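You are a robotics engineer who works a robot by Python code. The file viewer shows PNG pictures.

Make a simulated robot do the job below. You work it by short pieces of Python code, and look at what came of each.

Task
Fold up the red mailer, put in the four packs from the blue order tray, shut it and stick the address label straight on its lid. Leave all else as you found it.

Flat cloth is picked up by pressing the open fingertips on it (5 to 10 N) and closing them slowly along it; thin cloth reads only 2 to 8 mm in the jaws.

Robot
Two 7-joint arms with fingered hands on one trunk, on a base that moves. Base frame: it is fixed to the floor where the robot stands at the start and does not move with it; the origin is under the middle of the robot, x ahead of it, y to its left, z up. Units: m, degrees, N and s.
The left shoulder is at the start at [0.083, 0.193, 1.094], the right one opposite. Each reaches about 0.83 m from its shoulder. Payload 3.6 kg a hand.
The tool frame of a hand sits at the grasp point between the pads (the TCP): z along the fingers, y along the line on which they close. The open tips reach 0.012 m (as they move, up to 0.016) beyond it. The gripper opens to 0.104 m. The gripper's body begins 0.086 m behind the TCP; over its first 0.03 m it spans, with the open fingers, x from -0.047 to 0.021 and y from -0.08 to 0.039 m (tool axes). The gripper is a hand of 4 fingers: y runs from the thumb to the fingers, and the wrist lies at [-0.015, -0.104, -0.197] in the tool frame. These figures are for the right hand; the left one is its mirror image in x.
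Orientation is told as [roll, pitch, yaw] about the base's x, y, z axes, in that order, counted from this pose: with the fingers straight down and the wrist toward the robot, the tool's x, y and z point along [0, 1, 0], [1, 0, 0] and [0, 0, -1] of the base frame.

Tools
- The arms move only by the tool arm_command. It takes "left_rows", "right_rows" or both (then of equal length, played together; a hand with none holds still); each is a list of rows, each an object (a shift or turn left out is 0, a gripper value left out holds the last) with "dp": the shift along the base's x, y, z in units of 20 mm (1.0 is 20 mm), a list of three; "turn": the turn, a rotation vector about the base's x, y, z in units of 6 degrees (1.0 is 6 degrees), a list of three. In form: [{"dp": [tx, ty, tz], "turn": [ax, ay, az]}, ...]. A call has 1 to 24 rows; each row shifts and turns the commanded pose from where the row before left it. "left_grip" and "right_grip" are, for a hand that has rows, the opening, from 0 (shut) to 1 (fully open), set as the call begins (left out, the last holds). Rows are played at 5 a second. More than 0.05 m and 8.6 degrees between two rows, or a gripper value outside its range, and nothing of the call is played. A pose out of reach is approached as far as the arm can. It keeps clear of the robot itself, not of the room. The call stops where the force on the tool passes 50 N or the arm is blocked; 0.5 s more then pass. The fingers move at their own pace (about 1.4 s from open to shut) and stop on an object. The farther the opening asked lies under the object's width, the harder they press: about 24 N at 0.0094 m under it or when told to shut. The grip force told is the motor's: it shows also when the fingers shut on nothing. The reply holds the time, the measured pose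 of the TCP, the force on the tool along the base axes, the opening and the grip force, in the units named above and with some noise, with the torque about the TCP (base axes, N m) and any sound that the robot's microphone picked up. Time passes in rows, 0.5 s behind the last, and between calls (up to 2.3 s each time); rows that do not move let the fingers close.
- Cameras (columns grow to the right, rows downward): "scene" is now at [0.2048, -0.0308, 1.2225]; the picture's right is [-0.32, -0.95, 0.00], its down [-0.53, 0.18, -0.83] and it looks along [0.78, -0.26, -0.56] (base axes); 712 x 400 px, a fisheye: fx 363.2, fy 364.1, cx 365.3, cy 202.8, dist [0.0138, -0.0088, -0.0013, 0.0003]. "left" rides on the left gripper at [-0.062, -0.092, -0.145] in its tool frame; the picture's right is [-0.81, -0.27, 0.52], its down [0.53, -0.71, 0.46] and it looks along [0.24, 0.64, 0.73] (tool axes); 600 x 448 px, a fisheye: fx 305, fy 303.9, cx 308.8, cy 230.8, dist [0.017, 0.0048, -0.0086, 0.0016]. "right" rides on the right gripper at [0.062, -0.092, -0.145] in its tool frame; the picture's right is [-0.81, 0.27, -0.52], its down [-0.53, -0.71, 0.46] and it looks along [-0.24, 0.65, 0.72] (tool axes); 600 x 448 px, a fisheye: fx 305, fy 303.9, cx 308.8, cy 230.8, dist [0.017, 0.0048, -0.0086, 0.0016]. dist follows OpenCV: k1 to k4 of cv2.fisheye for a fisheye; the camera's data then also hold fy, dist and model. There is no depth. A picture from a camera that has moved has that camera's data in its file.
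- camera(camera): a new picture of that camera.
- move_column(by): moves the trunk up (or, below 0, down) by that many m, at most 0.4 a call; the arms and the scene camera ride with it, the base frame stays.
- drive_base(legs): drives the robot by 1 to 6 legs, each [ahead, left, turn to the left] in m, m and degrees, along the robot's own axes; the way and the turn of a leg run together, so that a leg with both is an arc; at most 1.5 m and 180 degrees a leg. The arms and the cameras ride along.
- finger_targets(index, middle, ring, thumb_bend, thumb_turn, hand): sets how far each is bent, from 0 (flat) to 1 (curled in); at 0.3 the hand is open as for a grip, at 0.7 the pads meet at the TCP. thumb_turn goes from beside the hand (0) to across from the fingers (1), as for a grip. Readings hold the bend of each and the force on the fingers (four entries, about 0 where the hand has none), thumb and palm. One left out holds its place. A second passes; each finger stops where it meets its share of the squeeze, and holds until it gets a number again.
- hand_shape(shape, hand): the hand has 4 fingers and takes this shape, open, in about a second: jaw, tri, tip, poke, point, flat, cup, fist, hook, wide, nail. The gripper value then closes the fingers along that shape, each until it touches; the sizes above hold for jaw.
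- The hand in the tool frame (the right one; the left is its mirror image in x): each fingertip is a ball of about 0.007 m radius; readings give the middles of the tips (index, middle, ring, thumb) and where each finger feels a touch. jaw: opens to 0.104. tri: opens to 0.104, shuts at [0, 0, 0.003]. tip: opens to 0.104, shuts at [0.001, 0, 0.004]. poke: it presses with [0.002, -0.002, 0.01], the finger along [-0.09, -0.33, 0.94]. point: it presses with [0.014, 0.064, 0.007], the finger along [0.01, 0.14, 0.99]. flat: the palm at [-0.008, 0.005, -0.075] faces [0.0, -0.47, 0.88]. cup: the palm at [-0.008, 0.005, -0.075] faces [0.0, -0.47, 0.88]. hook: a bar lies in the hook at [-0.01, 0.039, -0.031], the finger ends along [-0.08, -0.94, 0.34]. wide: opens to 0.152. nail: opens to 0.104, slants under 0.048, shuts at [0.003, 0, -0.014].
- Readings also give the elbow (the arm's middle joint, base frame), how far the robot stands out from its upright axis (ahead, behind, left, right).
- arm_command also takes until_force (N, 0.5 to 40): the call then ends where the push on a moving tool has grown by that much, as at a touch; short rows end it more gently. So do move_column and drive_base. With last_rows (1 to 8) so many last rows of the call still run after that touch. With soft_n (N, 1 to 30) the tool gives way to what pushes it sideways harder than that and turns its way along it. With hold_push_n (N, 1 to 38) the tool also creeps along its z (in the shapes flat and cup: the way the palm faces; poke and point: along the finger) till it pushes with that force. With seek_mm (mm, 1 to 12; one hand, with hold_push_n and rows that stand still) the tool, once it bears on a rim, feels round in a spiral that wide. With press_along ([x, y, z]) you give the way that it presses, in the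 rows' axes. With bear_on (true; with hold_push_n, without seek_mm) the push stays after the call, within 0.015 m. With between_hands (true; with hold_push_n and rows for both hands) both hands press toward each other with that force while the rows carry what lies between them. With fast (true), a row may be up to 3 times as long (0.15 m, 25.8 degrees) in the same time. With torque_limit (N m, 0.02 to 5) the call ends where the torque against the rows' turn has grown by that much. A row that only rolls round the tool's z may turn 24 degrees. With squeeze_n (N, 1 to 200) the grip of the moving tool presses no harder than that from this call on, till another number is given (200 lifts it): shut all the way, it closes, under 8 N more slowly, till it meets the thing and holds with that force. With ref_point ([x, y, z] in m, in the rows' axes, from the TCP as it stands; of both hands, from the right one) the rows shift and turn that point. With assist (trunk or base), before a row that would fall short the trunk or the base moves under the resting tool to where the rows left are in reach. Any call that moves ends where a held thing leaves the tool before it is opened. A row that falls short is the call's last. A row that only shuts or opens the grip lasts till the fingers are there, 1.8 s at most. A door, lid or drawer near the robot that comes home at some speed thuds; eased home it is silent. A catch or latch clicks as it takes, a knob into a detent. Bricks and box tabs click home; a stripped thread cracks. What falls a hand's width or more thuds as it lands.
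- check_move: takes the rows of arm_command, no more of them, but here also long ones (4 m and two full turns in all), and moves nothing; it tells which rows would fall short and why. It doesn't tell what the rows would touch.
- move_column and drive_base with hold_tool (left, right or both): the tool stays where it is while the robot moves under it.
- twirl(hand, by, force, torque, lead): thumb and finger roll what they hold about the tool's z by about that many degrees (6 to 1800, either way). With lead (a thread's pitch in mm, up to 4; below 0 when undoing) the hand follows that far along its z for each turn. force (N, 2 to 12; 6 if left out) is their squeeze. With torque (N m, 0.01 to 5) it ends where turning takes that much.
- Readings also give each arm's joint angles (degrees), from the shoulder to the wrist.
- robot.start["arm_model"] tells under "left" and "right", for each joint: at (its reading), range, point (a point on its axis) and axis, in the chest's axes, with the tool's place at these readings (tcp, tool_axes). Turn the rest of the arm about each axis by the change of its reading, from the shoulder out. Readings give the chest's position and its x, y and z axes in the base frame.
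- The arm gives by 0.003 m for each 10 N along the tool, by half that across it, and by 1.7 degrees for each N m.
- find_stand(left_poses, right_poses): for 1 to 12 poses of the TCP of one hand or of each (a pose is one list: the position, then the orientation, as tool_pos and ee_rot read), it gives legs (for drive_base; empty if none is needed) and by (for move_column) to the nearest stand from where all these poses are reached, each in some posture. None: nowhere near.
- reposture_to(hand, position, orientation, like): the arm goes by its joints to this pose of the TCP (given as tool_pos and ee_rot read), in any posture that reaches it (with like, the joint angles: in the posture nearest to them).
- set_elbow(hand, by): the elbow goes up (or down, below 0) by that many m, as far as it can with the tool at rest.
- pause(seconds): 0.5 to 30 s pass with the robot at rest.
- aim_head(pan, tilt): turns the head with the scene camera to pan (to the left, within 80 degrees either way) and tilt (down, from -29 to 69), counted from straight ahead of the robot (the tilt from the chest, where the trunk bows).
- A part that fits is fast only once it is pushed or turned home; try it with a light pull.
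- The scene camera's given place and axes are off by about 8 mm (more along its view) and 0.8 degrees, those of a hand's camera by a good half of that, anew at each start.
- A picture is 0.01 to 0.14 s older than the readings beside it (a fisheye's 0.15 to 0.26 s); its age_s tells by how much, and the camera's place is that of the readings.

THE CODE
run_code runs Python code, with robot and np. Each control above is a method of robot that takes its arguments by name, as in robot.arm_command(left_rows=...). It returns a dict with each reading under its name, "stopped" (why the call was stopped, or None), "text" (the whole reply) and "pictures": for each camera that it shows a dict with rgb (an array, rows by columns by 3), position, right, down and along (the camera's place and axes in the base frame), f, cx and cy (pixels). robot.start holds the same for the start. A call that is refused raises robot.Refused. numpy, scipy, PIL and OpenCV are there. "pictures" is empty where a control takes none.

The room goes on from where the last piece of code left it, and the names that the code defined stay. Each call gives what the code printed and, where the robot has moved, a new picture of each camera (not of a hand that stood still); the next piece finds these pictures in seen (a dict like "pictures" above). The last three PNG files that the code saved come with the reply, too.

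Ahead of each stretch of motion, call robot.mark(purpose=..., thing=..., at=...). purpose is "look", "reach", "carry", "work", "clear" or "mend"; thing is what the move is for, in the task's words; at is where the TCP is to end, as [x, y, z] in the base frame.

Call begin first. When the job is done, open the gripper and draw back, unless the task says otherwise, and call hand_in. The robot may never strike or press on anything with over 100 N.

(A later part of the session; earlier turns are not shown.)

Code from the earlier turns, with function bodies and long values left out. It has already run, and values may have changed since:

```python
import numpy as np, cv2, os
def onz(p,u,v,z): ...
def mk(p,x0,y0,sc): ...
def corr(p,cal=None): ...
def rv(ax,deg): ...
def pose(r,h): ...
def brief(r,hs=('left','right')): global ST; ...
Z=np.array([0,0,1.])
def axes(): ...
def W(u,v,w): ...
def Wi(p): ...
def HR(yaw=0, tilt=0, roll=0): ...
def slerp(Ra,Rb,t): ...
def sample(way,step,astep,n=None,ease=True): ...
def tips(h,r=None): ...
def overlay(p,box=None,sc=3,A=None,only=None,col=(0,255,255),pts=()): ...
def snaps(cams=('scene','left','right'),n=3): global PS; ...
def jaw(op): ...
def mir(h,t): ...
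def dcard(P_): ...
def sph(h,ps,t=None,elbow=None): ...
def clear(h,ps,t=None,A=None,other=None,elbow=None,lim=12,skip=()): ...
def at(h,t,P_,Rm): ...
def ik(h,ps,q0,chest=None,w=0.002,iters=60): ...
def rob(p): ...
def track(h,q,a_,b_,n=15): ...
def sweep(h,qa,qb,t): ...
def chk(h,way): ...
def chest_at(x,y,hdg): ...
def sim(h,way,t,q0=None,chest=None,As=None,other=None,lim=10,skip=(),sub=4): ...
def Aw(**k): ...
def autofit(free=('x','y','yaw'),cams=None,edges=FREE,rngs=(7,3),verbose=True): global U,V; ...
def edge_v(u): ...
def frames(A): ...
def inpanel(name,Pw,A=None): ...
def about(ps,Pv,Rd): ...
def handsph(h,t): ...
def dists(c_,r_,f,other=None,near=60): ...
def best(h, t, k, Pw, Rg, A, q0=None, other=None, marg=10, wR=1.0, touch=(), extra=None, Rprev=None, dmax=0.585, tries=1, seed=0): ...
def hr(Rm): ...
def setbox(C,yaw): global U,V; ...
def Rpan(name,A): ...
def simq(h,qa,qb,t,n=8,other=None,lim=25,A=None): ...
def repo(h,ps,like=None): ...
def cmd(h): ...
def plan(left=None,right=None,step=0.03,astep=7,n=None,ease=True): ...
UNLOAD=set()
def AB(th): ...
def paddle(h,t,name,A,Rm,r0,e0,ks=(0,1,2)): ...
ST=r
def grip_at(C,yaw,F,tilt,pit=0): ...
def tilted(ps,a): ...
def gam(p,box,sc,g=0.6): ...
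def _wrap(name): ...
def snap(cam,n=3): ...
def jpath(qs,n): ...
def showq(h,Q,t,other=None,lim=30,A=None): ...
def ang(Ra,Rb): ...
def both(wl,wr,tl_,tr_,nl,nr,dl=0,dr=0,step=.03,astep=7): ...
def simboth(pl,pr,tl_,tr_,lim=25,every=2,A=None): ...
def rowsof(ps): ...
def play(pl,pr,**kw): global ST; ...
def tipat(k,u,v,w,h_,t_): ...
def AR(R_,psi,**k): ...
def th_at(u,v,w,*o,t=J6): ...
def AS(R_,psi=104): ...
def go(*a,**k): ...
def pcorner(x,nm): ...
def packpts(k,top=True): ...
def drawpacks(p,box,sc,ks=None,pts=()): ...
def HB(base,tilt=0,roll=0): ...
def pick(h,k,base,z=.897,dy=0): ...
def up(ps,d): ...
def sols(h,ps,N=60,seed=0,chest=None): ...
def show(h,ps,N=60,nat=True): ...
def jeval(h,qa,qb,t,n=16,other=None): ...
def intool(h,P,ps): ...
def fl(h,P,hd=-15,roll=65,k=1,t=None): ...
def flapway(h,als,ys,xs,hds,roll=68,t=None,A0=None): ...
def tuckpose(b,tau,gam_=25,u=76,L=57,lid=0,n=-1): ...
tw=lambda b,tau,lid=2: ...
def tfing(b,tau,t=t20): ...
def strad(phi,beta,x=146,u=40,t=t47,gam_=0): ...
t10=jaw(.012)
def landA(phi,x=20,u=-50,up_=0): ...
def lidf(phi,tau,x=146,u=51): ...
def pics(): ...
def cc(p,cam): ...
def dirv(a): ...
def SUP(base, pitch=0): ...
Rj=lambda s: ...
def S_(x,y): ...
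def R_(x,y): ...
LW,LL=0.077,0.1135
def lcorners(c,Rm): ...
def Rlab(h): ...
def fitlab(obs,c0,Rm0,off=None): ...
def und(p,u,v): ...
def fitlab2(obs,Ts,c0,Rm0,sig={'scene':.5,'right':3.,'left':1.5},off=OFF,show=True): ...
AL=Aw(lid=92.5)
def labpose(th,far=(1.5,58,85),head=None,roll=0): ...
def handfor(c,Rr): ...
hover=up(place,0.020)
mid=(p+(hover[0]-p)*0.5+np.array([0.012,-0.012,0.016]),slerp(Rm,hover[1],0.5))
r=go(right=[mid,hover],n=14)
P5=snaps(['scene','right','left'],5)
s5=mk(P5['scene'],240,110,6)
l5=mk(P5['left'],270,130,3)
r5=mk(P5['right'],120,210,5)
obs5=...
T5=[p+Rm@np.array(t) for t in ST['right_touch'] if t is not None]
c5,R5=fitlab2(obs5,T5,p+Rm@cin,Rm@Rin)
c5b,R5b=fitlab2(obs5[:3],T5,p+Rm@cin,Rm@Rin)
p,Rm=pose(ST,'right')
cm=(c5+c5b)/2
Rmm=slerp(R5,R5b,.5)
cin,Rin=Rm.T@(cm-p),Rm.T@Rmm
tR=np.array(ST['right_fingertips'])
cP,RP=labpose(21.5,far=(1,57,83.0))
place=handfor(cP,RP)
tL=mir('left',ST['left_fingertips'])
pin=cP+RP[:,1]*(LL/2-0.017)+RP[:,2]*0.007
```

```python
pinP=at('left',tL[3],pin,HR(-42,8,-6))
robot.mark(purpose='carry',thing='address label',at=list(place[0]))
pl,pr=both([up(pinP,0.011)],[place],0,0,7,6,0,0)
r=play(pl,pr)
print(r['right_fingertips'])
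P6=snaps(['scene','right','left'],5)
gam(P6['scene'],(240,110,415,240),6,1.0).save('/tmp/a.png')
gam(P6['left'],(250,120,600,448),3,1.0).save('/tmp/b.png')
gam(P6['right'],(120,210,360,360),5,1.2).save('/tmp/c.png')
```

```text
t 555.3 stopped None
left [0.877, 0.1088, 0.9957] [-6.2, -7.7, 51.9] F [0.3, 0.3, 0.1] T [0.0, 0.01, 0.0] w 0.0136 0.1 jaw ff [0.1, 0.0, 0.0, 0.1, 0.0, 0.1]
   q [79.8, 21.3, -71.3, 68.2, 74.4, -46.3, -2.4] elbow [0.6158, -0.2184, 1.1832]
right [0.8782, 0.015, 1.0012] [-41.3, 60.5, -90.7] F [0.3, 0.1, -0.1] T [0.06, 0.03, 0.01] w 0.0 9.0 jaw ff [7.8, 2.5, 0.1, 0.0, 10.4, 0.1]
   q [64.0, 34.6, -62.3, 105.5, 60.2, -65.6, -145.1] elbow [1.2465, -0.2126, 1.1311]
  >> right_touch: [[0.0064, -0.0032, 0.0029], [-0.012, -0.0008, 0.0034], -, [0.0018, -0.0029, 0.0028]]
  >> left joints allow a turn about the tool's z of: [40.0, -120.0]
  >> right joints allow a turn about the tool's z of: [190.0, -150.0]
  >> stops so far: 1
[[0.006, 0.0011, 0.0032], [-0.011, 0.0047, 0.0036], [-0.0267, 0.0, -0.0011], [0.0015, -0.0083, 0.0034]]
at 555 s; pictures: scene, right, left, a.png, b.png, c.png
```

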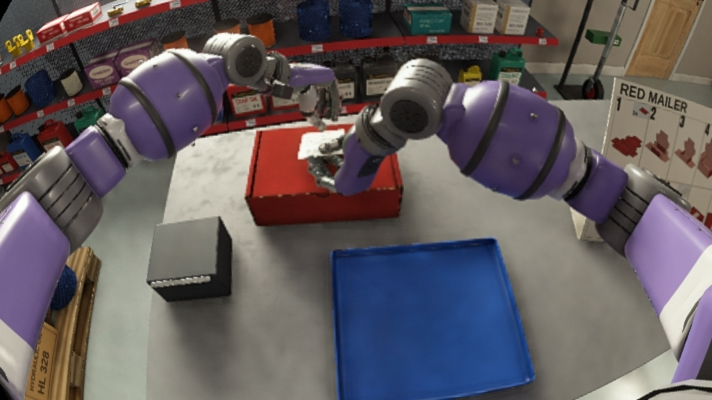

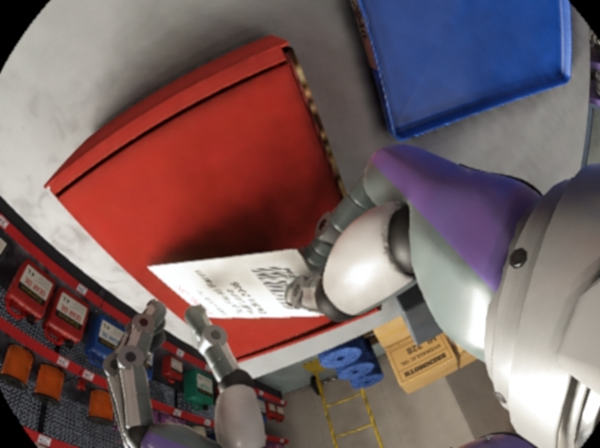

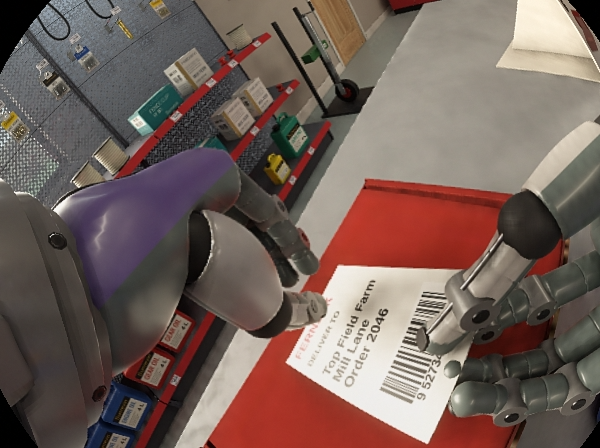

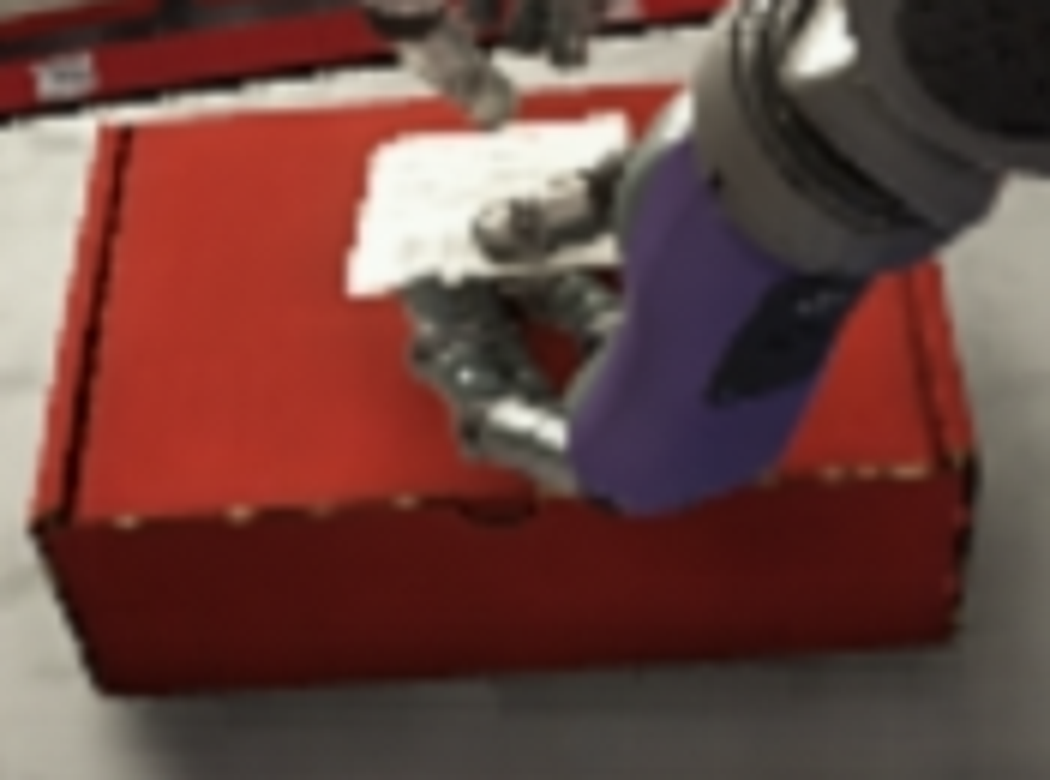

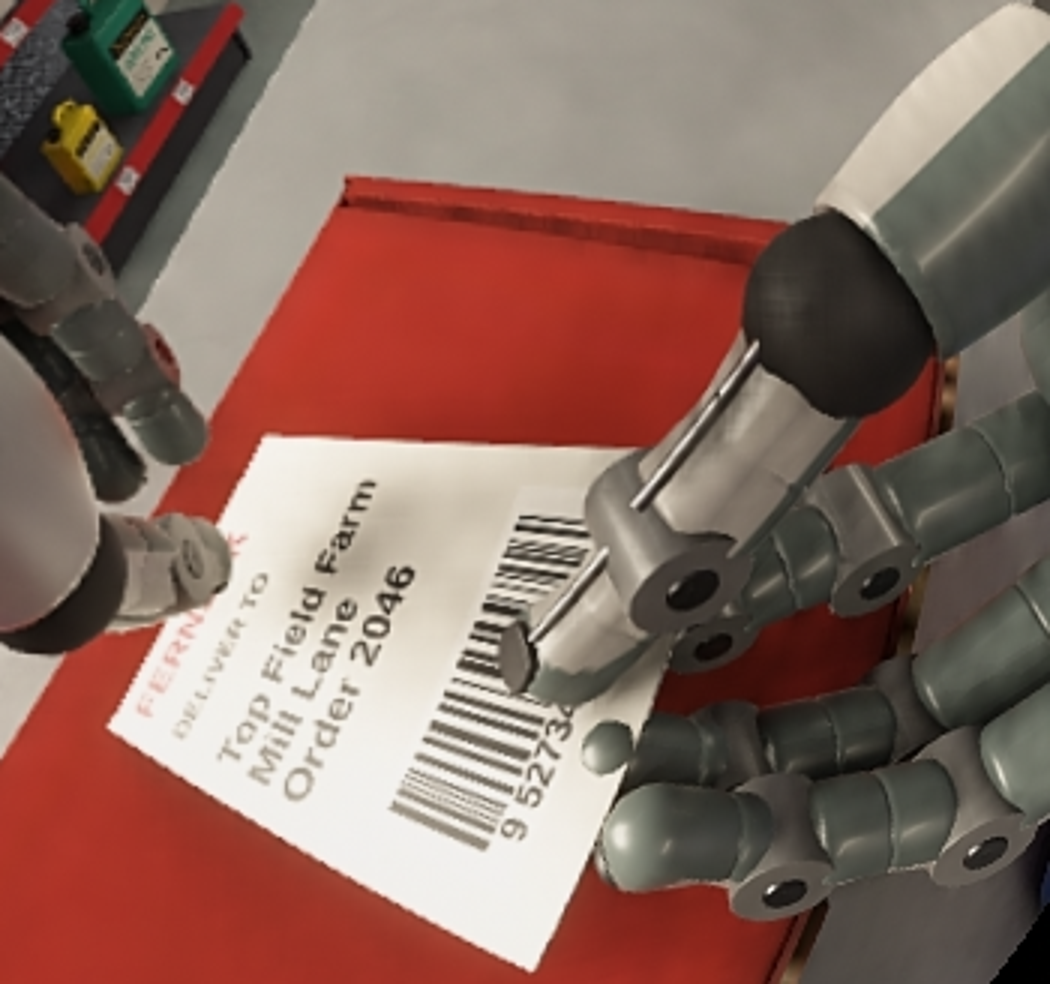

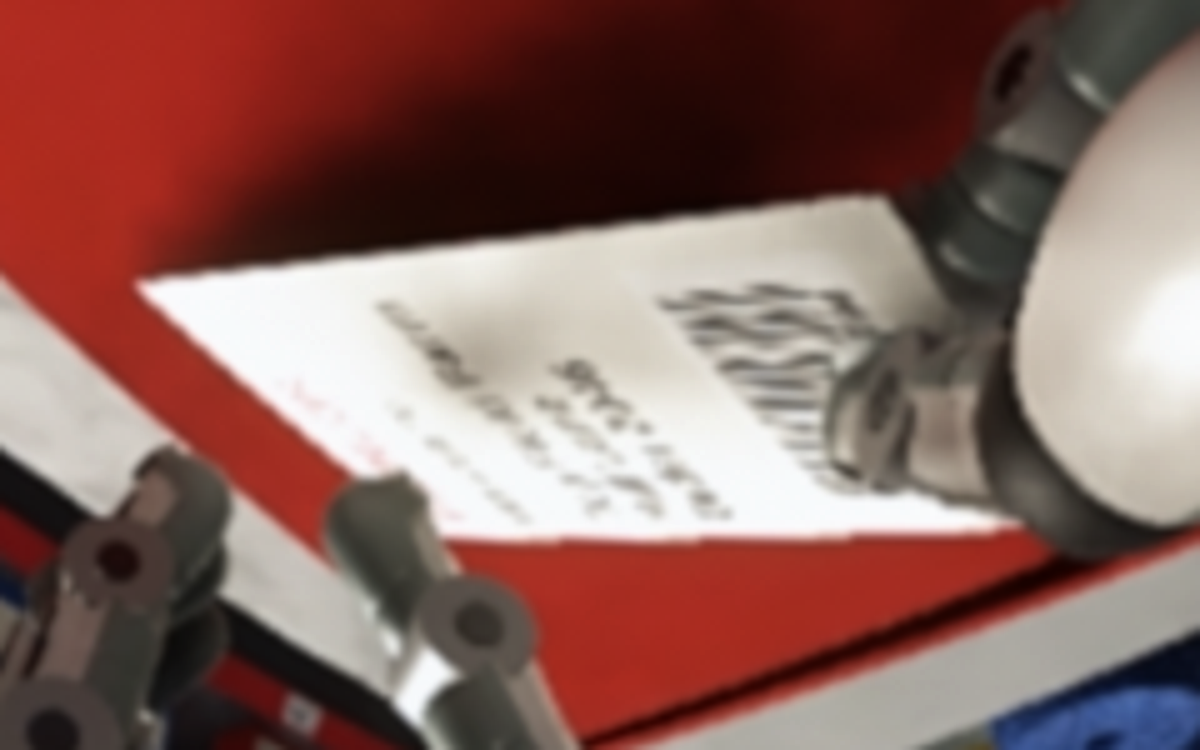

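```python
s6=mk(P6['scene'],240,110,6);l6=mk(P6['left'],250,120,3);r6=mk(P6['right'],120,210,5)
obs6=[('fl',l6(107,728)),('fr',l6(265,434)),('nl',l6(535,972)),('fl',s6(377,140)),('fr',s6(625,115)),('nl',s6(346,296)),('fr',r6(132,281)),('nr',r6(885,193))]
p,Rm=pose(ST,'right')
T6=[p+Rm@np.array(t) for t in ST['right_touch'] if t is not None]
c6,R6=fitlab2(obs6,T6,p+Rm@cin,Rm@Rin)
print({k:Wi(v).round(1).tolist() for k,v in lcorners(c6,R6).items()})
c6b,R6b=fitlab2(obs6[:3],T6,p+Rm@cin,Rm@Rin)
print({k:Wi(v).round(1).tolist() for k,v in lcorners(c6b,R6b).items()})
zl=W(0,57,84)[2]
pc=corr(P6['left'])
print('far corners on lid plane',[Wi(onz(pc,*o[1][1:],zl)).round(1) for o in obs6[:2]])
print('hinge edge',[Wi(onz(pc,*l6(*xy)[1:],W(0,81,85)[2])).round(1) for xy in ((340,208),(250,350),(5,755))])
pc=corr(P6['scene'])
print('scene far corners',[Wi(onz(pc,*o[1][1:],zl)).round(1) for o in obs6[3:5]],[Wi(onz(pc,*s6(*xy)[1:],W(0,81,85)[2])).round(1) for xy in ((135,126),(690,86))])
print('left thumb in label',((tips('left')[3]-c6)@R6*1e3).round(1))
```

```text
c [0.8728 0.0605 0.9865] head 93.5 pitchup -20.5 rightup 1.2 res [-1.   0.3  0.2  0.1  0.   0.7  0.3  0.4  1.2  0.6  0.6  0.   0.2  1.8 -1.   0.1 -0.2 -0.1  0. ]
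  touches in label [[6.0, -41.3, -0.3], [-9.0, -52.3, -0.1], [2.4, -44.2, 0.1]]
{'fl': [-34.9, 59.4, 83.6], 'fr': [42.1, 60.4, 85.3], 'nr': [42.5, -46.0, 125.0], 'nl': [-34.4, -46.9, 123.3]}
c [0.8732 0.0609 0.986 ] head 93.5 pitchup -20.8 rightup 2.1 res [-0.1  0.3  0.1 -0.2 -0.1 -0.1 -0.1  0.1  0.1]
  touches in label [[5.6, -41.9, -0.2], [-9.3, -52.9, 0.1], [2.0, -44.8, 0.2]]
{'fl': [-34.4, 59.6, 82.2], 'fr': [42.5, 60.9, 85.0], 'nr': [42.8, -45.3, 125.3], 'nl': [-34.1, -46.5, 122.5]}
far corners on lid plane [array([-34. ,  58.4,  84. ]), array([42.7, 61.6, 84. ])]
hinge edge [array([112.8,  75.6,  85. ]), array([63.2, 77.9, 85. ]), array([-52.1,  77.9,  85. ])]
scene far corners [array([-34.5,  60.1,  84. ]), array([41.7, 63.5, 84. ])] [array([-112. ,   75.8,   85. ]), array([62.4, 74.2, 85. ])]
left thumb in label [-1.4 34.4 16.4]
at 555 s; pictures: none, as the robot has not moved
```

```python
pL,RL=pose(ST,'left')
robot.mark(purpose='work',thing='address label',at=list(pL-Z*0.012))
r=robot.arm_command(left_rows=[{'dp':[0,0,-0.16]}]*5,until_force=2.5);brief(r)
if r['stopped']:
    r=robot.arm_command(left_rows=[{'dp':[0,0,0]}]*3,hold_push_n=4,press_along=[0,0,-1],bear_on=True);brief(r)
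print(Wi(tips('left')).round(1))
P7=snaps(['scene','right','left'],3)
gam(P7['scene'],(240,110,415,240),6,1.0).save('/tmp/a.png')
gam(P7['left'],(250,120,600,448),3,1.0).save('/tmp/b.png')
gam(P7['right'],(120,210,360,360),5,1.2).save('/tmp/c.png')
```

```text
t 556.9 stopped stopped in row 5 (left hand): the force on the tool changed by as much as was asked; the commanded pose now lies on the row's line, as far along as the tool got
left [0.8774, 0.1091, 0.9848] [-6.2, -7.7, 51.9] F [0.6, 0.9, 1.7] T [-0.03, 0.02, -0.02] w 0.0135 0.0 jaw ff [0.0, 0.0, 0.1, 0.0, 1.2, 0.0]
   q [78.8, 20.7, -71.2, 66.8, 74.4, -45.4, -3.7] elbow [0.6156, -0.219, 1.176]
right [0.8784, 0.0149, 1.0012] [-41.5, 60.6, -90.9] F [0.5, 0.0, -0.5] T [0.0, 0.02, 0.01] w 0.0 8.6 jaw ff [8.7, 2.0, 0.6, 0.1, 10.2, 0.1]
   q [64.0, 34.6, -62.3, 105.5, 60.3, -65.5, -145.2] elbow [1.2465, -0.2126, 1.1311]
  >> left_touch: [-, -, -, [-0.0027, -0.0155, 0.0119]]
  >> right_touch: [[0.0053, -0.0032, 0.0024], [-0.012, -0.0015, 0.0027], [-0.0234, -0.001, 0.007], [0.0026, -0.0038, 0.003]]
  >> left joints allow a turn about the tool's z of: [40.0, -110.0]
  >> stops so far: 1
  >> stopped in row 5 (left hand): the force on the tool changed by as much as was asked; the commanded pose now lies on the row's line, as far along as the tool got
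t 558.0 stopped None
left [0.8774, 0.1096, 0.9845] [-6.2, -7.8, 51.9] F [0.2, 1.6, 2.8] T [-0.05, 0.04, 0.0] w 0.015 0.0 jaw ff [0.1, 0.0, 0.0, 0.0, 3.1, 0.0]
   q [78.8, 20.6, -71.1, 66.6, 74.5, -45.3, -3.9] elbow [0.6221, -0.2208, 1.1751]
right [0.8784, 0.0148, 1.001] [-41.6, 60.6, -90.9] F [0.2, -0.6, 0.3] T [0.02, 0.02, 0.01] w 0.0 9.3 jaw ff [9.0, 1.8, 0.4, 0.0, 10.0, 0.0]
   q [64.0, 34.6, -62.3, 105.5, 60.3, -65.5, -145.2] elbow [1.2465, -0.2126, 1.1311]
  >> left_touch: [-, -, -, [-0.0037, -0.0161, 0.0122]]
  >> right_touch: [[0.006, -0.0029, 0.0025], [-0.0127, -0.0004, 0.0029], [-0.0232, -0.0013, 0.0068], [0.0009, -0.0026, 0.0023]]
  >> left joints allow a turn about the tool's z of: [40.0, -120.0]
  >> stops so far: 1
[[ 24.4  61.  100.3]
 [ 13.9  73.5  98.9]
 [ -1.1  84.3 100.7]
 [  2.2  44.9  98.6]]
at 558 s; pictures: scene, left, a.png, b.png, c.png
```

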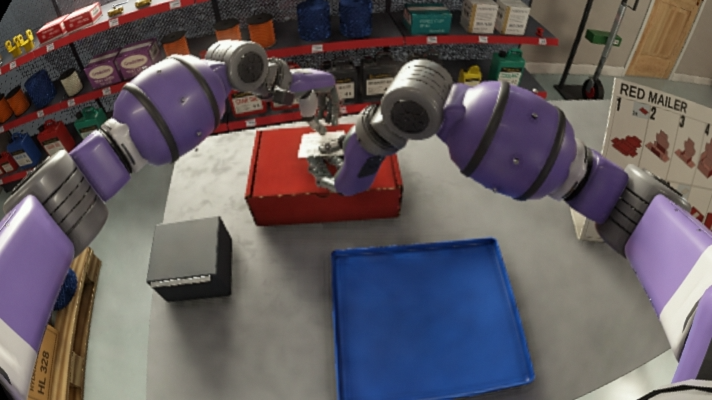

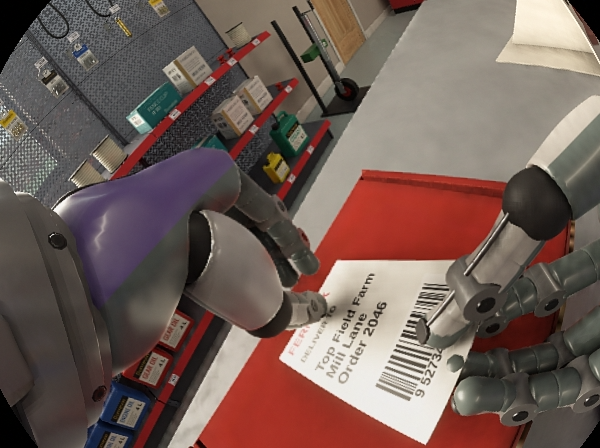

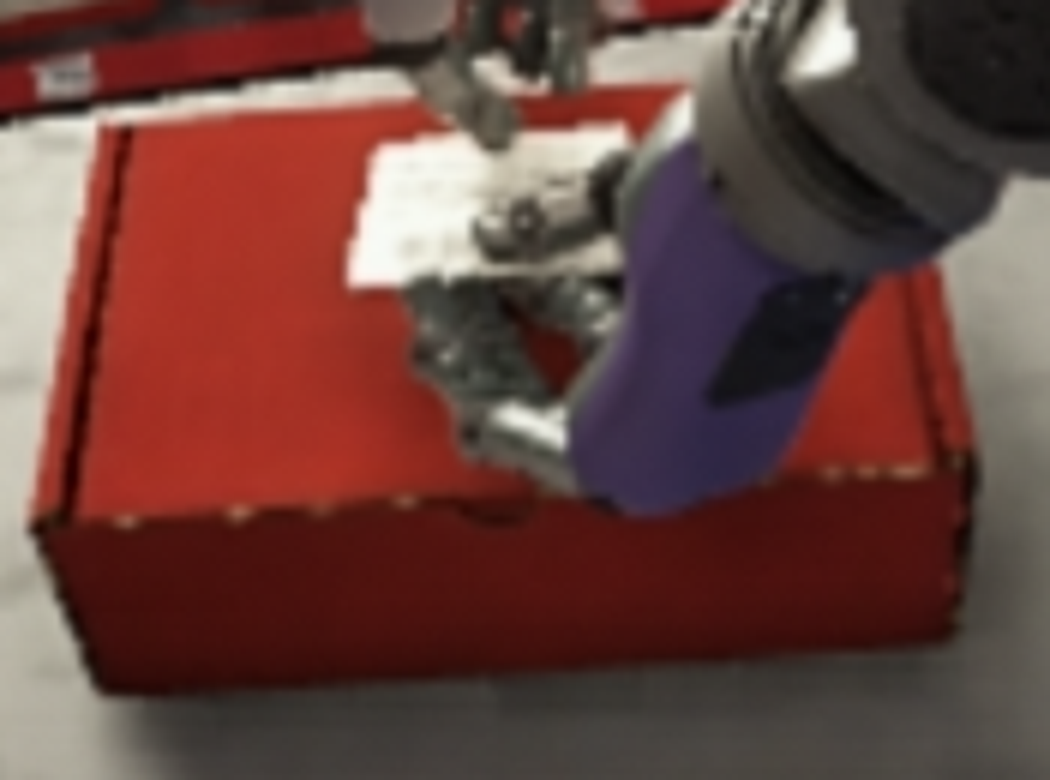

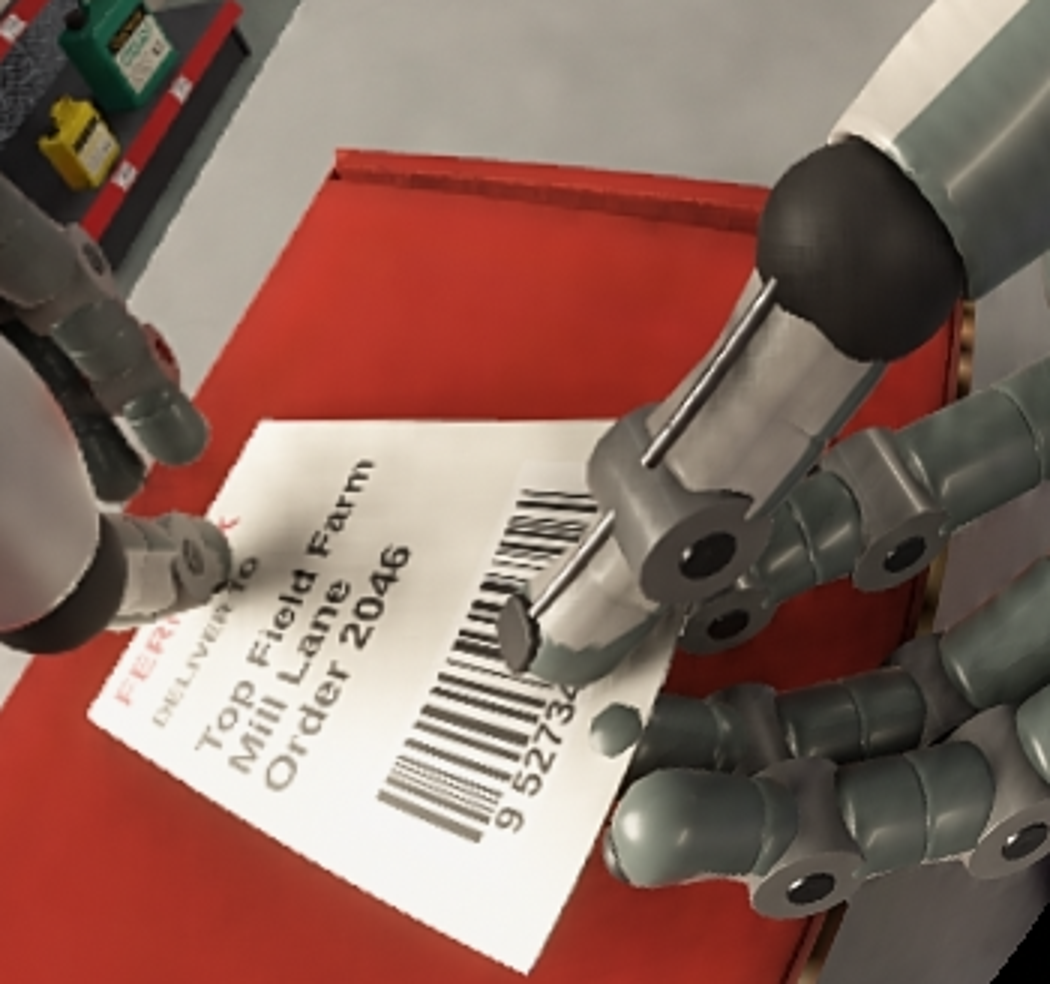

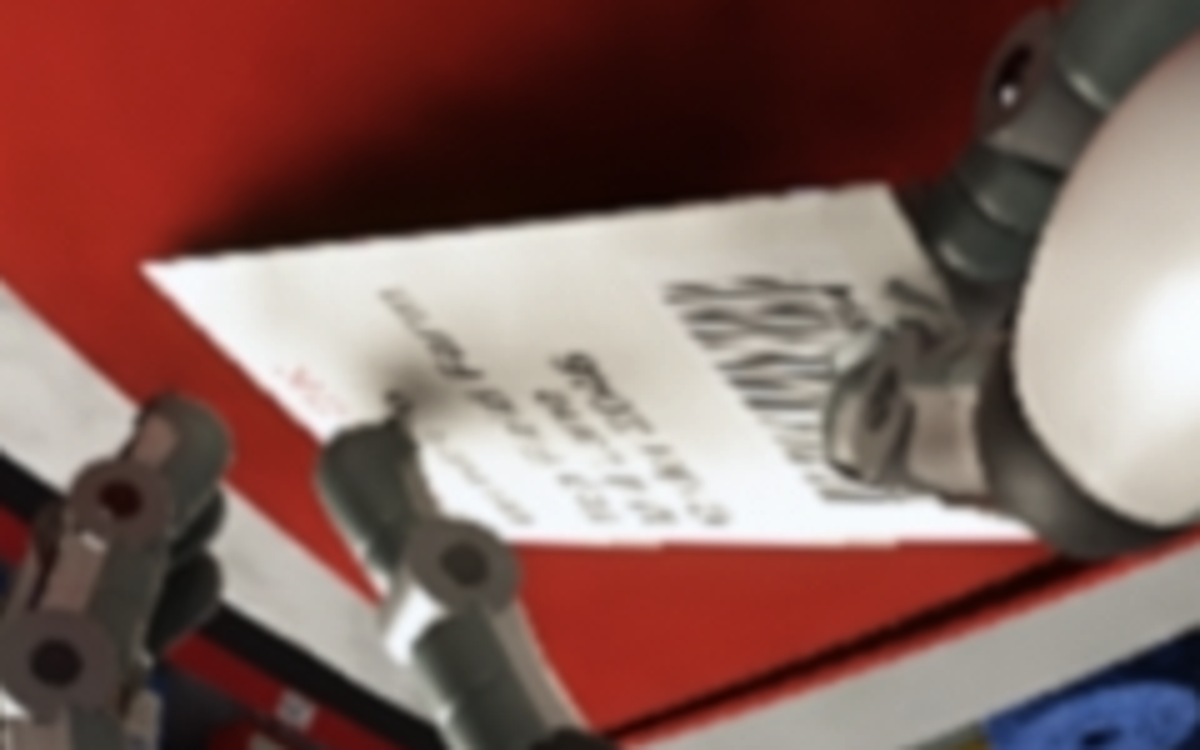

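```python
p,Rm=pose(ST,'right')
Uv,Vv=axes()
wA=(p-Vv*0.042+Z*0.004,Rm)
wB=(p-Vv*0.085+Uv*0.03+Z*0.025,Rm)
wC=(p-Vv*0.135+Uv*0.10+Z*0.055,rv(Z,-8)@Rm)
print(chk('right',[wA,wB,wC]))
sim('right',[(p+Z*.002,Rm),(p-Vv*.02+Z*.003,Rm),wA,wB,wC],jaw(0.009),As=[AL]*5,other=sph('left',pose(ST,'left'),None,ST['left_elbow']),lim=40)
print(UNLOAD)
```

```text
right hand would fall short: row 3 (row 3: joint 4 at its end (1 is at the shoulder); short by 0.006 m and 1.0 degrees; the last pose is in reach with the trunk moved by -0.25 m; with assist the robot looks for a place from which the rows are in reach)
0 [  64   35  -62  106   61  -66 -145] err 0 d 0.410 [ 1.25 -0.21  1.13] {'t2-F': 37, 'f1-F': 10, 'f2-F': 18, 'palm-F': 34, 'f0-F': 5, 't1-F': 39, 't2-lid': 33, 'f1-lid': 14, 'f2-lid': 22, 'palm-lid': 39, 'f0-lid': 7, 't1-lid': 26, 't0-lid': 20, 't2-tuck': 40, 'f1-tuck': 16, 'f2-tuck': 23, 'f0-tuck': 9, 't1-tuck': 40}
1 [  63   36  -62  110   59  -66 -142] err 0 d 0.391 [ 1.26 -0.22  1.13] {'t2-F': 32, 'f1-F': 17, 'f2-F': 26, 'f0-F': 9, 't1-F': 29, 't0-F': 28, 't2-lid': 35, 'f1-lid': 22, 'f2-lid': 32, 'f0-lid': 13, 't1-lid': 28, 't0-lid': 22, 't2-tuck': 37, 'f1-tuck': 24, 'f2-tuck': 33, 'f0-tuck': 15, 't1-tuck': 31, 't0-tuck': 29}
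2 [  61   38  -63  115   57  -67 -139] err 0 d 0.371 [ 1.26 -0.22  1.13] {'t2-F': 37, 'f1-F': 28, 'f2-F': 38, 'f0-F': 18, 't1-F': 27, 't0-F': 21, 'f1-lid': 32, 'f0-lid': 23, 't1-lid': 31, 't0-lid': 24, 'f1-tuck': 33, 'f0-tuck': 24, 't1-tuck': 33, 't0-tuck': 26}
3 [  59   46  -61  128   58  -69 -134] err 0 d 0.318 [ 1.3  -0.25  1.14] {}
4 [  57   63  -57  144   58  -67 -122] err 2 d 0.240 [ 1.37 -0.29  1.18] {}
set()
at 558 s; pictures: scene
```

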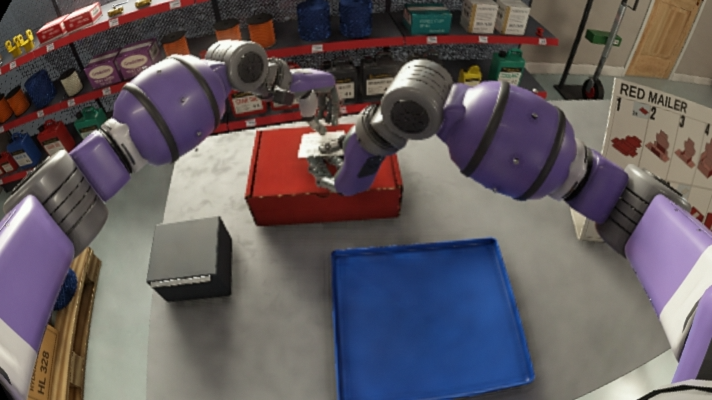

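```python
wB=(p-Vv*0.100+Uv*0.02+Z*0.022,Rm)
print(chk('right',[wA,wB]))
robot.mark(purpose='clear',thing='address label',at=list(wB[0]))
r=robot.arm_command(right_rows=[{'dp':[0,0,0]}],right_grip=0.085);brief(r)
print(r['right_fingertips'])
Q=snaps(['left','right'],1)
gam(Q['left'],(250,120,600,448),3,1.0).save('/tmp/a.png')
ok=r['right_gripper_width']>0.004 and abs(r['right_force'][2])<2.5
if ok:
    p,_=pose(ST,'right')
    ps=[(p,Rm)]+[(p-Vv*s+Z*0.003*min(1,s/0.01),Rm) for s in (.004,.010,.017,.024,.032,.042)]
    ps+=sample([ps[-1],wB],.03,7,4,ease=False)
    r=robot.arm_command(right_rows=rowsof(ps));brief(r)
    P8=snaps(['scene','right','left'],3)
    gam(P8['scene'],(240,110,415,240),6,1.0).save('/tmp/b.png')
    gam(P8['left'],(250,120,600,448),3,1.0).save('/tmp/c.png')
```

```text
every row is in reach
t 559.5 stopped None
left [0.8768, 0.1083, 0.9837] [-6.2, -7.8, 51.9] F [0.6, 1.1, 3.8] T [-0.05, 0.0, 0.01] w 0.0146 0.0 jaw ff [0.1, 0.0, 0.0, 0.0, 3.4, 0.0]
   q [78.7, 20.6, -71.1, 66.5, 74.5, -45.3, -3.9] elbow [0.6221, -0.2208, 1.1751]
right [0.8785, 0.015, 1.0011] [-41.3, 60.6, -90.7] F [-1.1, 0.1, -0.5] T [0.02, -0.02, 0.0] w 0.01 0.2 jaw ff [0.0, 0.6, 0.1, 0.0, 0.0, 0.0]
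   q [64.0, 34.6, -62.3, 105.5, 60.3, -65.6, -145.2] elbow [1.2465, -0.2126, 1.1311]
  >> left_touch: [-, -, -, [-0.0037, -0.0175, 0.0113]]
  >> right_touch: [-, [-0.0116, 0.0074, 0.004], -, -]
  >> right joints allow a turn about the tool's z of: [200.0, -150.0]
  >> stops so far: 1
[[0.0062, 0.0121, 0.0039], [-0.0113, 0.0123, 0.0042], [-0.028, 0.0125, 0.0], [-0.0002, -0.0125, 0.0033]]
t 562.0 stopped None
left [0.8772, 0.109, 0.9776] [-6.2, -7.8, 51.9] F [-0.2, -1.7, 3.2] T [-0.05, 0.04, 0.01] w 0.0127 0.1 jaw ff [0.0, 0.1, 0.1, 0.1, 3.5, 0.0]
   q [78.1, 20.4, -71.1, 65.9, 74.4, -44.6, -4.5] elbow [0.6156, -0.2192, 1.1737]
right [0.9042, -0.085, 1.0222] [-41.2, 60.6, -90.8] F [-0.2, -0.3, -0.1] T [-0.05, -0.04, 0.0] w 0.0093 0.1 jaw ff [0.0, 0.1, 0.0, 0.0, 0.0, 0.0]
   q [58.8, 44.4, -62.2, 130.1, 54.1, -70.5, -130.4] elbow [1.2973, -0.2424, 1.1329]
  >> left_touch: [-, -, -, [0.0042, -0.0161, 0.0121]]
  >> right joints allow a turn about the tool's z of: [190.0, -130.0]
  >> stops so far: 1
at 562 s; pictures: scene, right, left, a.png, b.png, c.png
```

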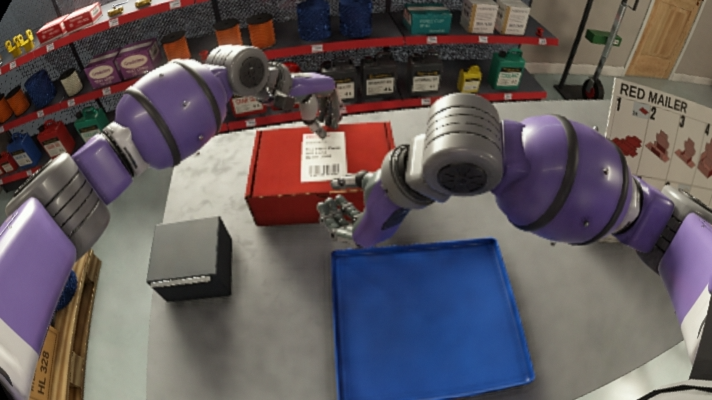

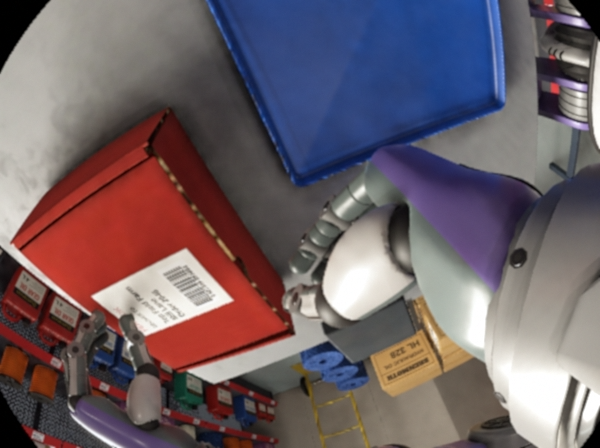

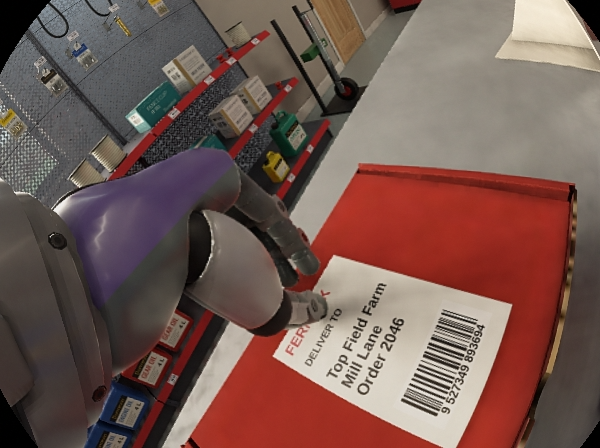

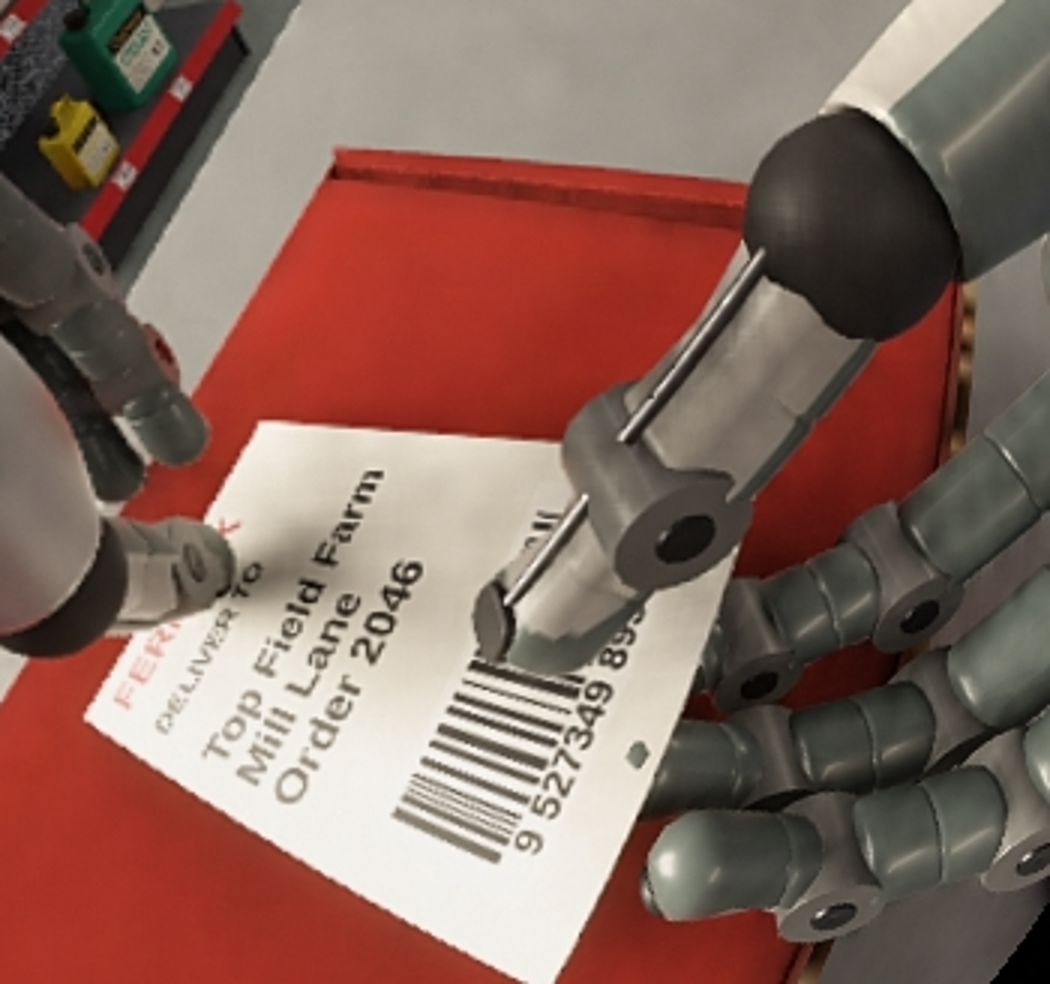

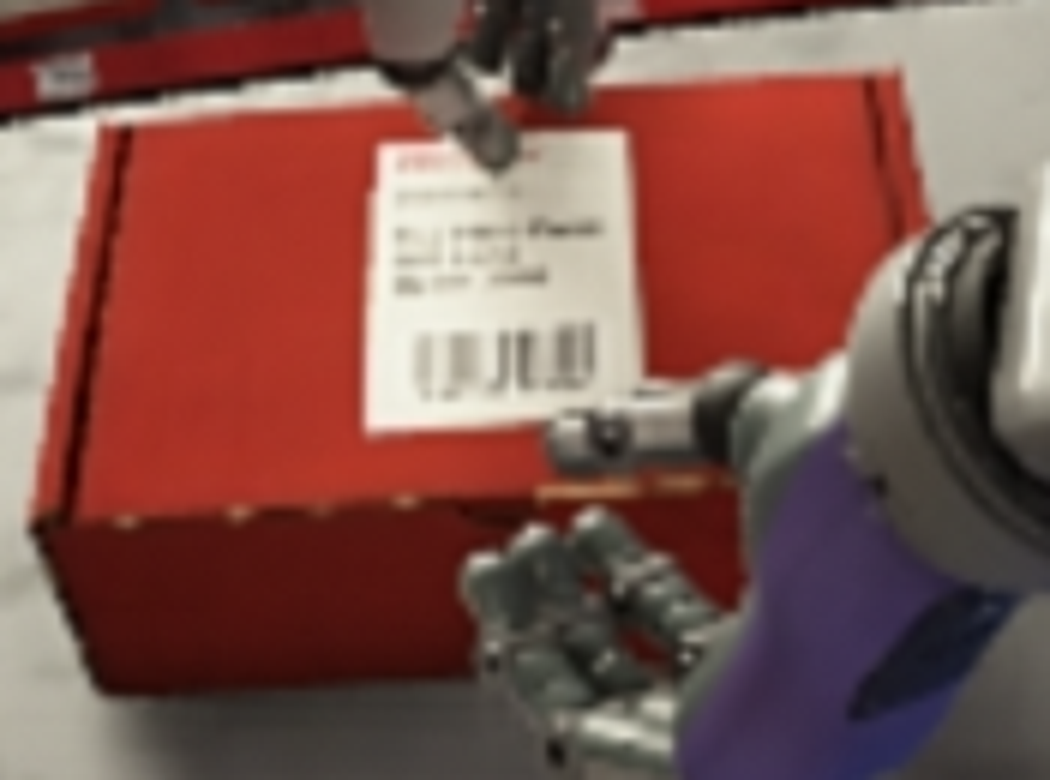

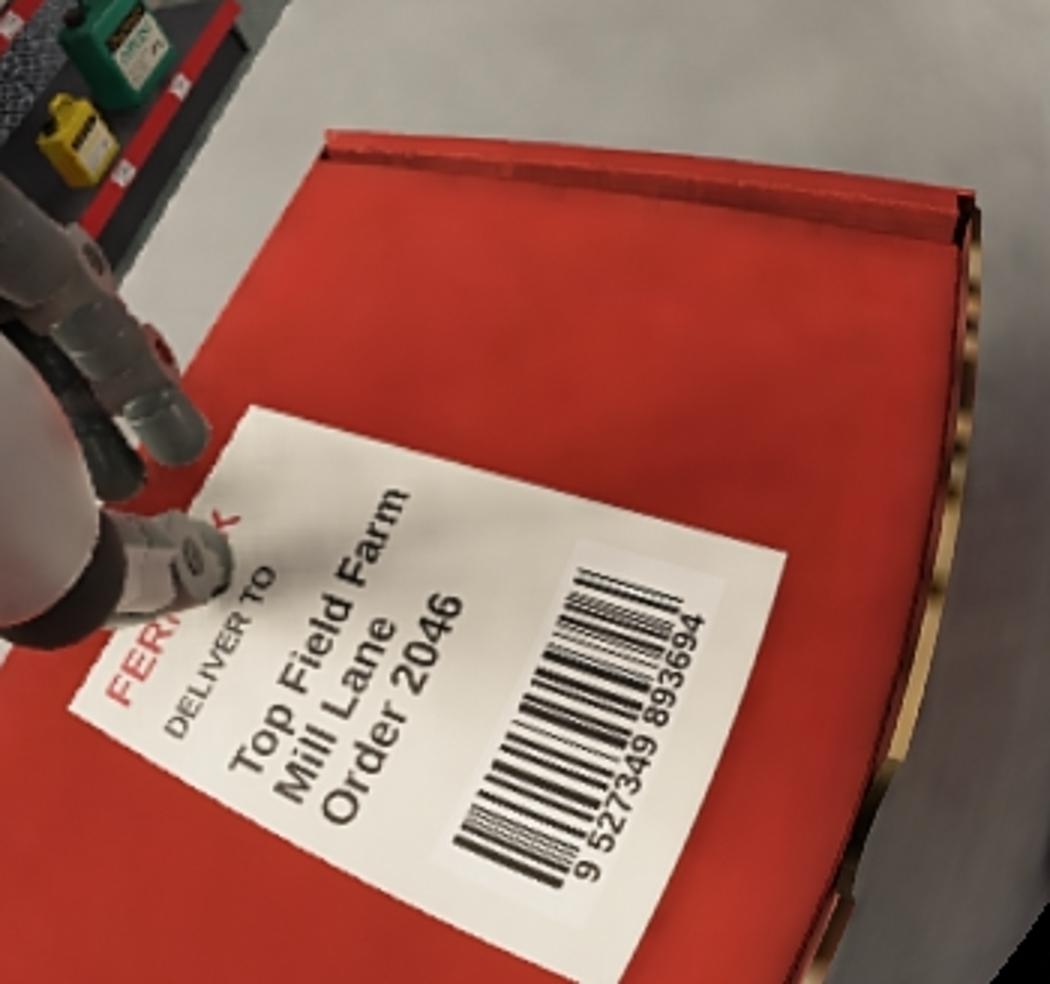

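```python
s8=mk(P8['scene'],240,110,6);l8=mk(P8['left'],250,120,3)
def onlid(o,A=AL):
    p,u,v=o;pc=corr(p);w=82
    for _ in range(5):
        X=Wi(onz(pc,u,v,W(0,0,w)[2]));w=80.3+X[1]*0.0437
    return X.round(1)
def hd(a,b):return round(float(np.degrees(np.arctan2(b[1]-a[1],b[0]-a[0]))),1)
fl,fr,nr=[onlid(l8(*xy)) for xy in ((66,708),(251,404),(788,552))]
h1,h2,f1,f2=[onlid(l8(*xy)) for xy in ((2,672),(322,160),(785,980),(955,243))]
print(fl,fr,nr,'far edge',hd(fl,fr),'right edge',hd(nr,fr));print(h1,h2,f1,f2,'hinge',hd(h1,h2),'front',hd(f1,f2),'lid right',hd(f2,h2))
fl,fr,nl=[onlid(s8(*xy)) for xy in ((378,143),(626,129),(363,436))]
h1,h2,f1=[onlid(s8(*xy)) for xy in ((135,126),(860,74),(80,520))]
print(fl,fr,nl,'far edge',hd(fl,fr),'left edge',hd(nl,fl));print(h1,h2,f1,'hinge',hd(h1,h2),'lid left',hd(f1,h1))
print(Wi(tips('left')).round(1))
for op in (.04,.06,.08):print(op,jaw(op).tolist())
gam(P8['right'],(0,90,320,400),3,0.9).save('/tmp/a.png')
```

```text
[-33.4  58.9  82.9] [42.5 57.8 82.8] [ 42.7 -55.7  77.9] far edge -0.8 right edge 90.1
[-34.5  78.2  83.7] [115.8  76.6  83.6] [-23.  -79.   76.8] [117.8 -79.1  76.8] hinge -0.6 front -0.0 lid right 90.7
[-34.4  59.8  82.9] [41.7 58.1 82.8] [-35.9 -54.9  77.9] far edge -1.3 left edge 89.3
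[-112.6   77.3   83.7] [115.8  77.   83.7] [-113.4  -76.4   77. ] hinge -0.1 lid left 89.7
[[24.1 60.4 93.4]
 [13.6 72.9 92. ]
 [-1.3 83.7 93.8]
 [ 1.8 44.5 90.8]]
0.04 [[0.006, 0.0275, 0.003], [-0.011, 0.0275, 0.004], [-0.028, 0.0275, 0.0], [0.0, -0.0275, 0.002]]
0.06 [[0.006, 0.0375, 0.003], [-0.011, 0.0375, 0.004], [-0.028, 0.0375, 0.0], [0.0, -0.0375, 0.002]]
0.08 [[0.006, 0.0475, 0.003], [-0.011, 0.0475, 0.004], [-0.028, 0.0475, 0.0], [0.0, -0.0475, 0.002]]
at 562 s; pictures: a.png
```

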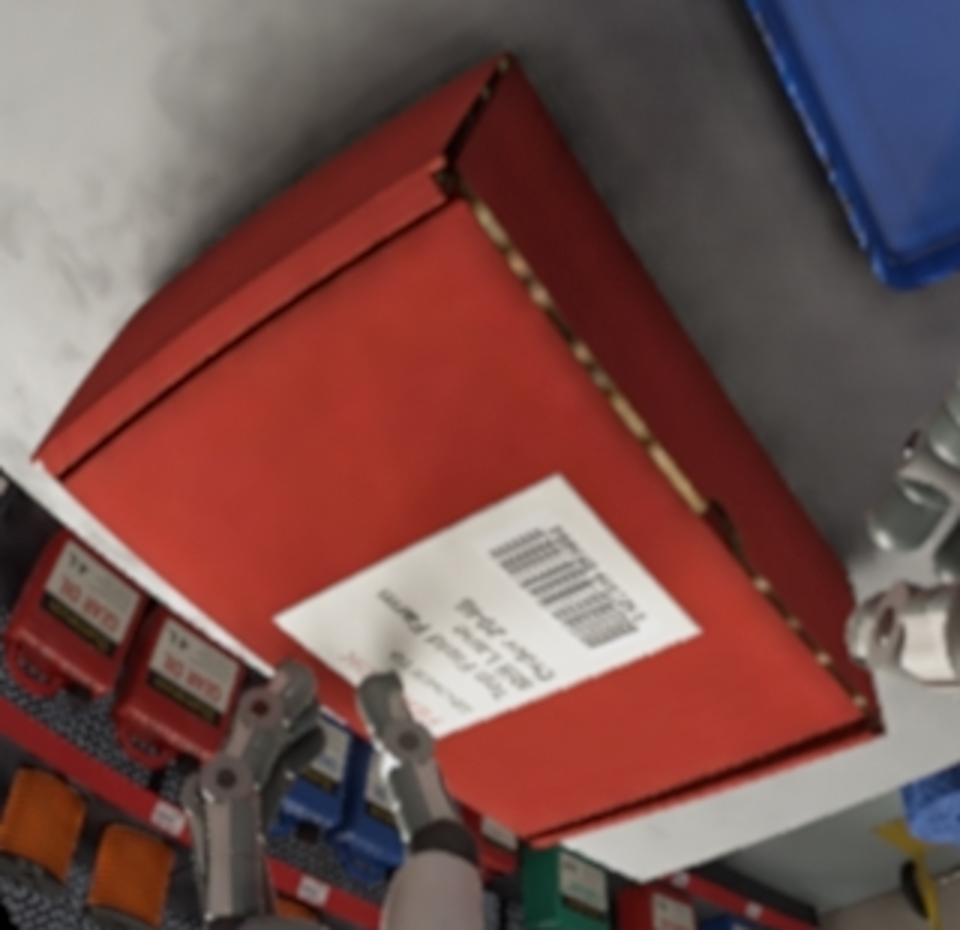

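```python
def dab(v,yaw=-75,h=0,op=.034,u=4):
    Rm=rv(Uv,2.5)@HR(yaw,1.5,0)
    return at('left',[0,0,.0035],W(u,v,80.3+v*.0437+8+h),Rm)
for v in (14,-34):
    ps=dab(v);print(Wi(ps[0]+mir('left',jaw(.034))@ps[1].T).round(1).tolist())
way=[dab(14,h=8),dab(14),dab(-34,h=8),dab(-34)]
print(chk('left',way))
sim('left',way,jaw(.034),As=[AL]*4,other=sph('right',pose(ST,'right'),None,ST['right_elbow']),lim=50,skip=('lid','B','dL','dR','eBL','eBR','F','tuck','L','R','Lc','Rc','Li','Ri','eFL','eFR'))
```

```text
[[29.2, 14.5, 90.1], [24.8, 30.9, 89.8], [20.3, 47.1, 94.5], [-19.7, 7.6, 89.5]]
[[29.2, -33.5, 88.0], [24.8, -17.1, 87.7], [20.3, -0.9, 92.4], [-19.7, -40.4, 87.4]]
every row is in reach
0 [ 80  20 -71  64  91 -59 -45] err 0 d 0.540 [ 0.62 -0.21  1.18] {}
1 [ 80  20 -71  63  91 -58 -46] err 0 d 0.542 [ 0.62 -0.21  1.18] {}
2 [ 78  27 -73  81  86 -56 -34] err 0 d 0.494 [ 0.59 -0.23  1.18] {}
3 [ 77  27 -73  81  86 -56 -35] err 0 d 0.496 [ 0.59 -0.24  1.17] {}
at 562 s; pictures: scene
```

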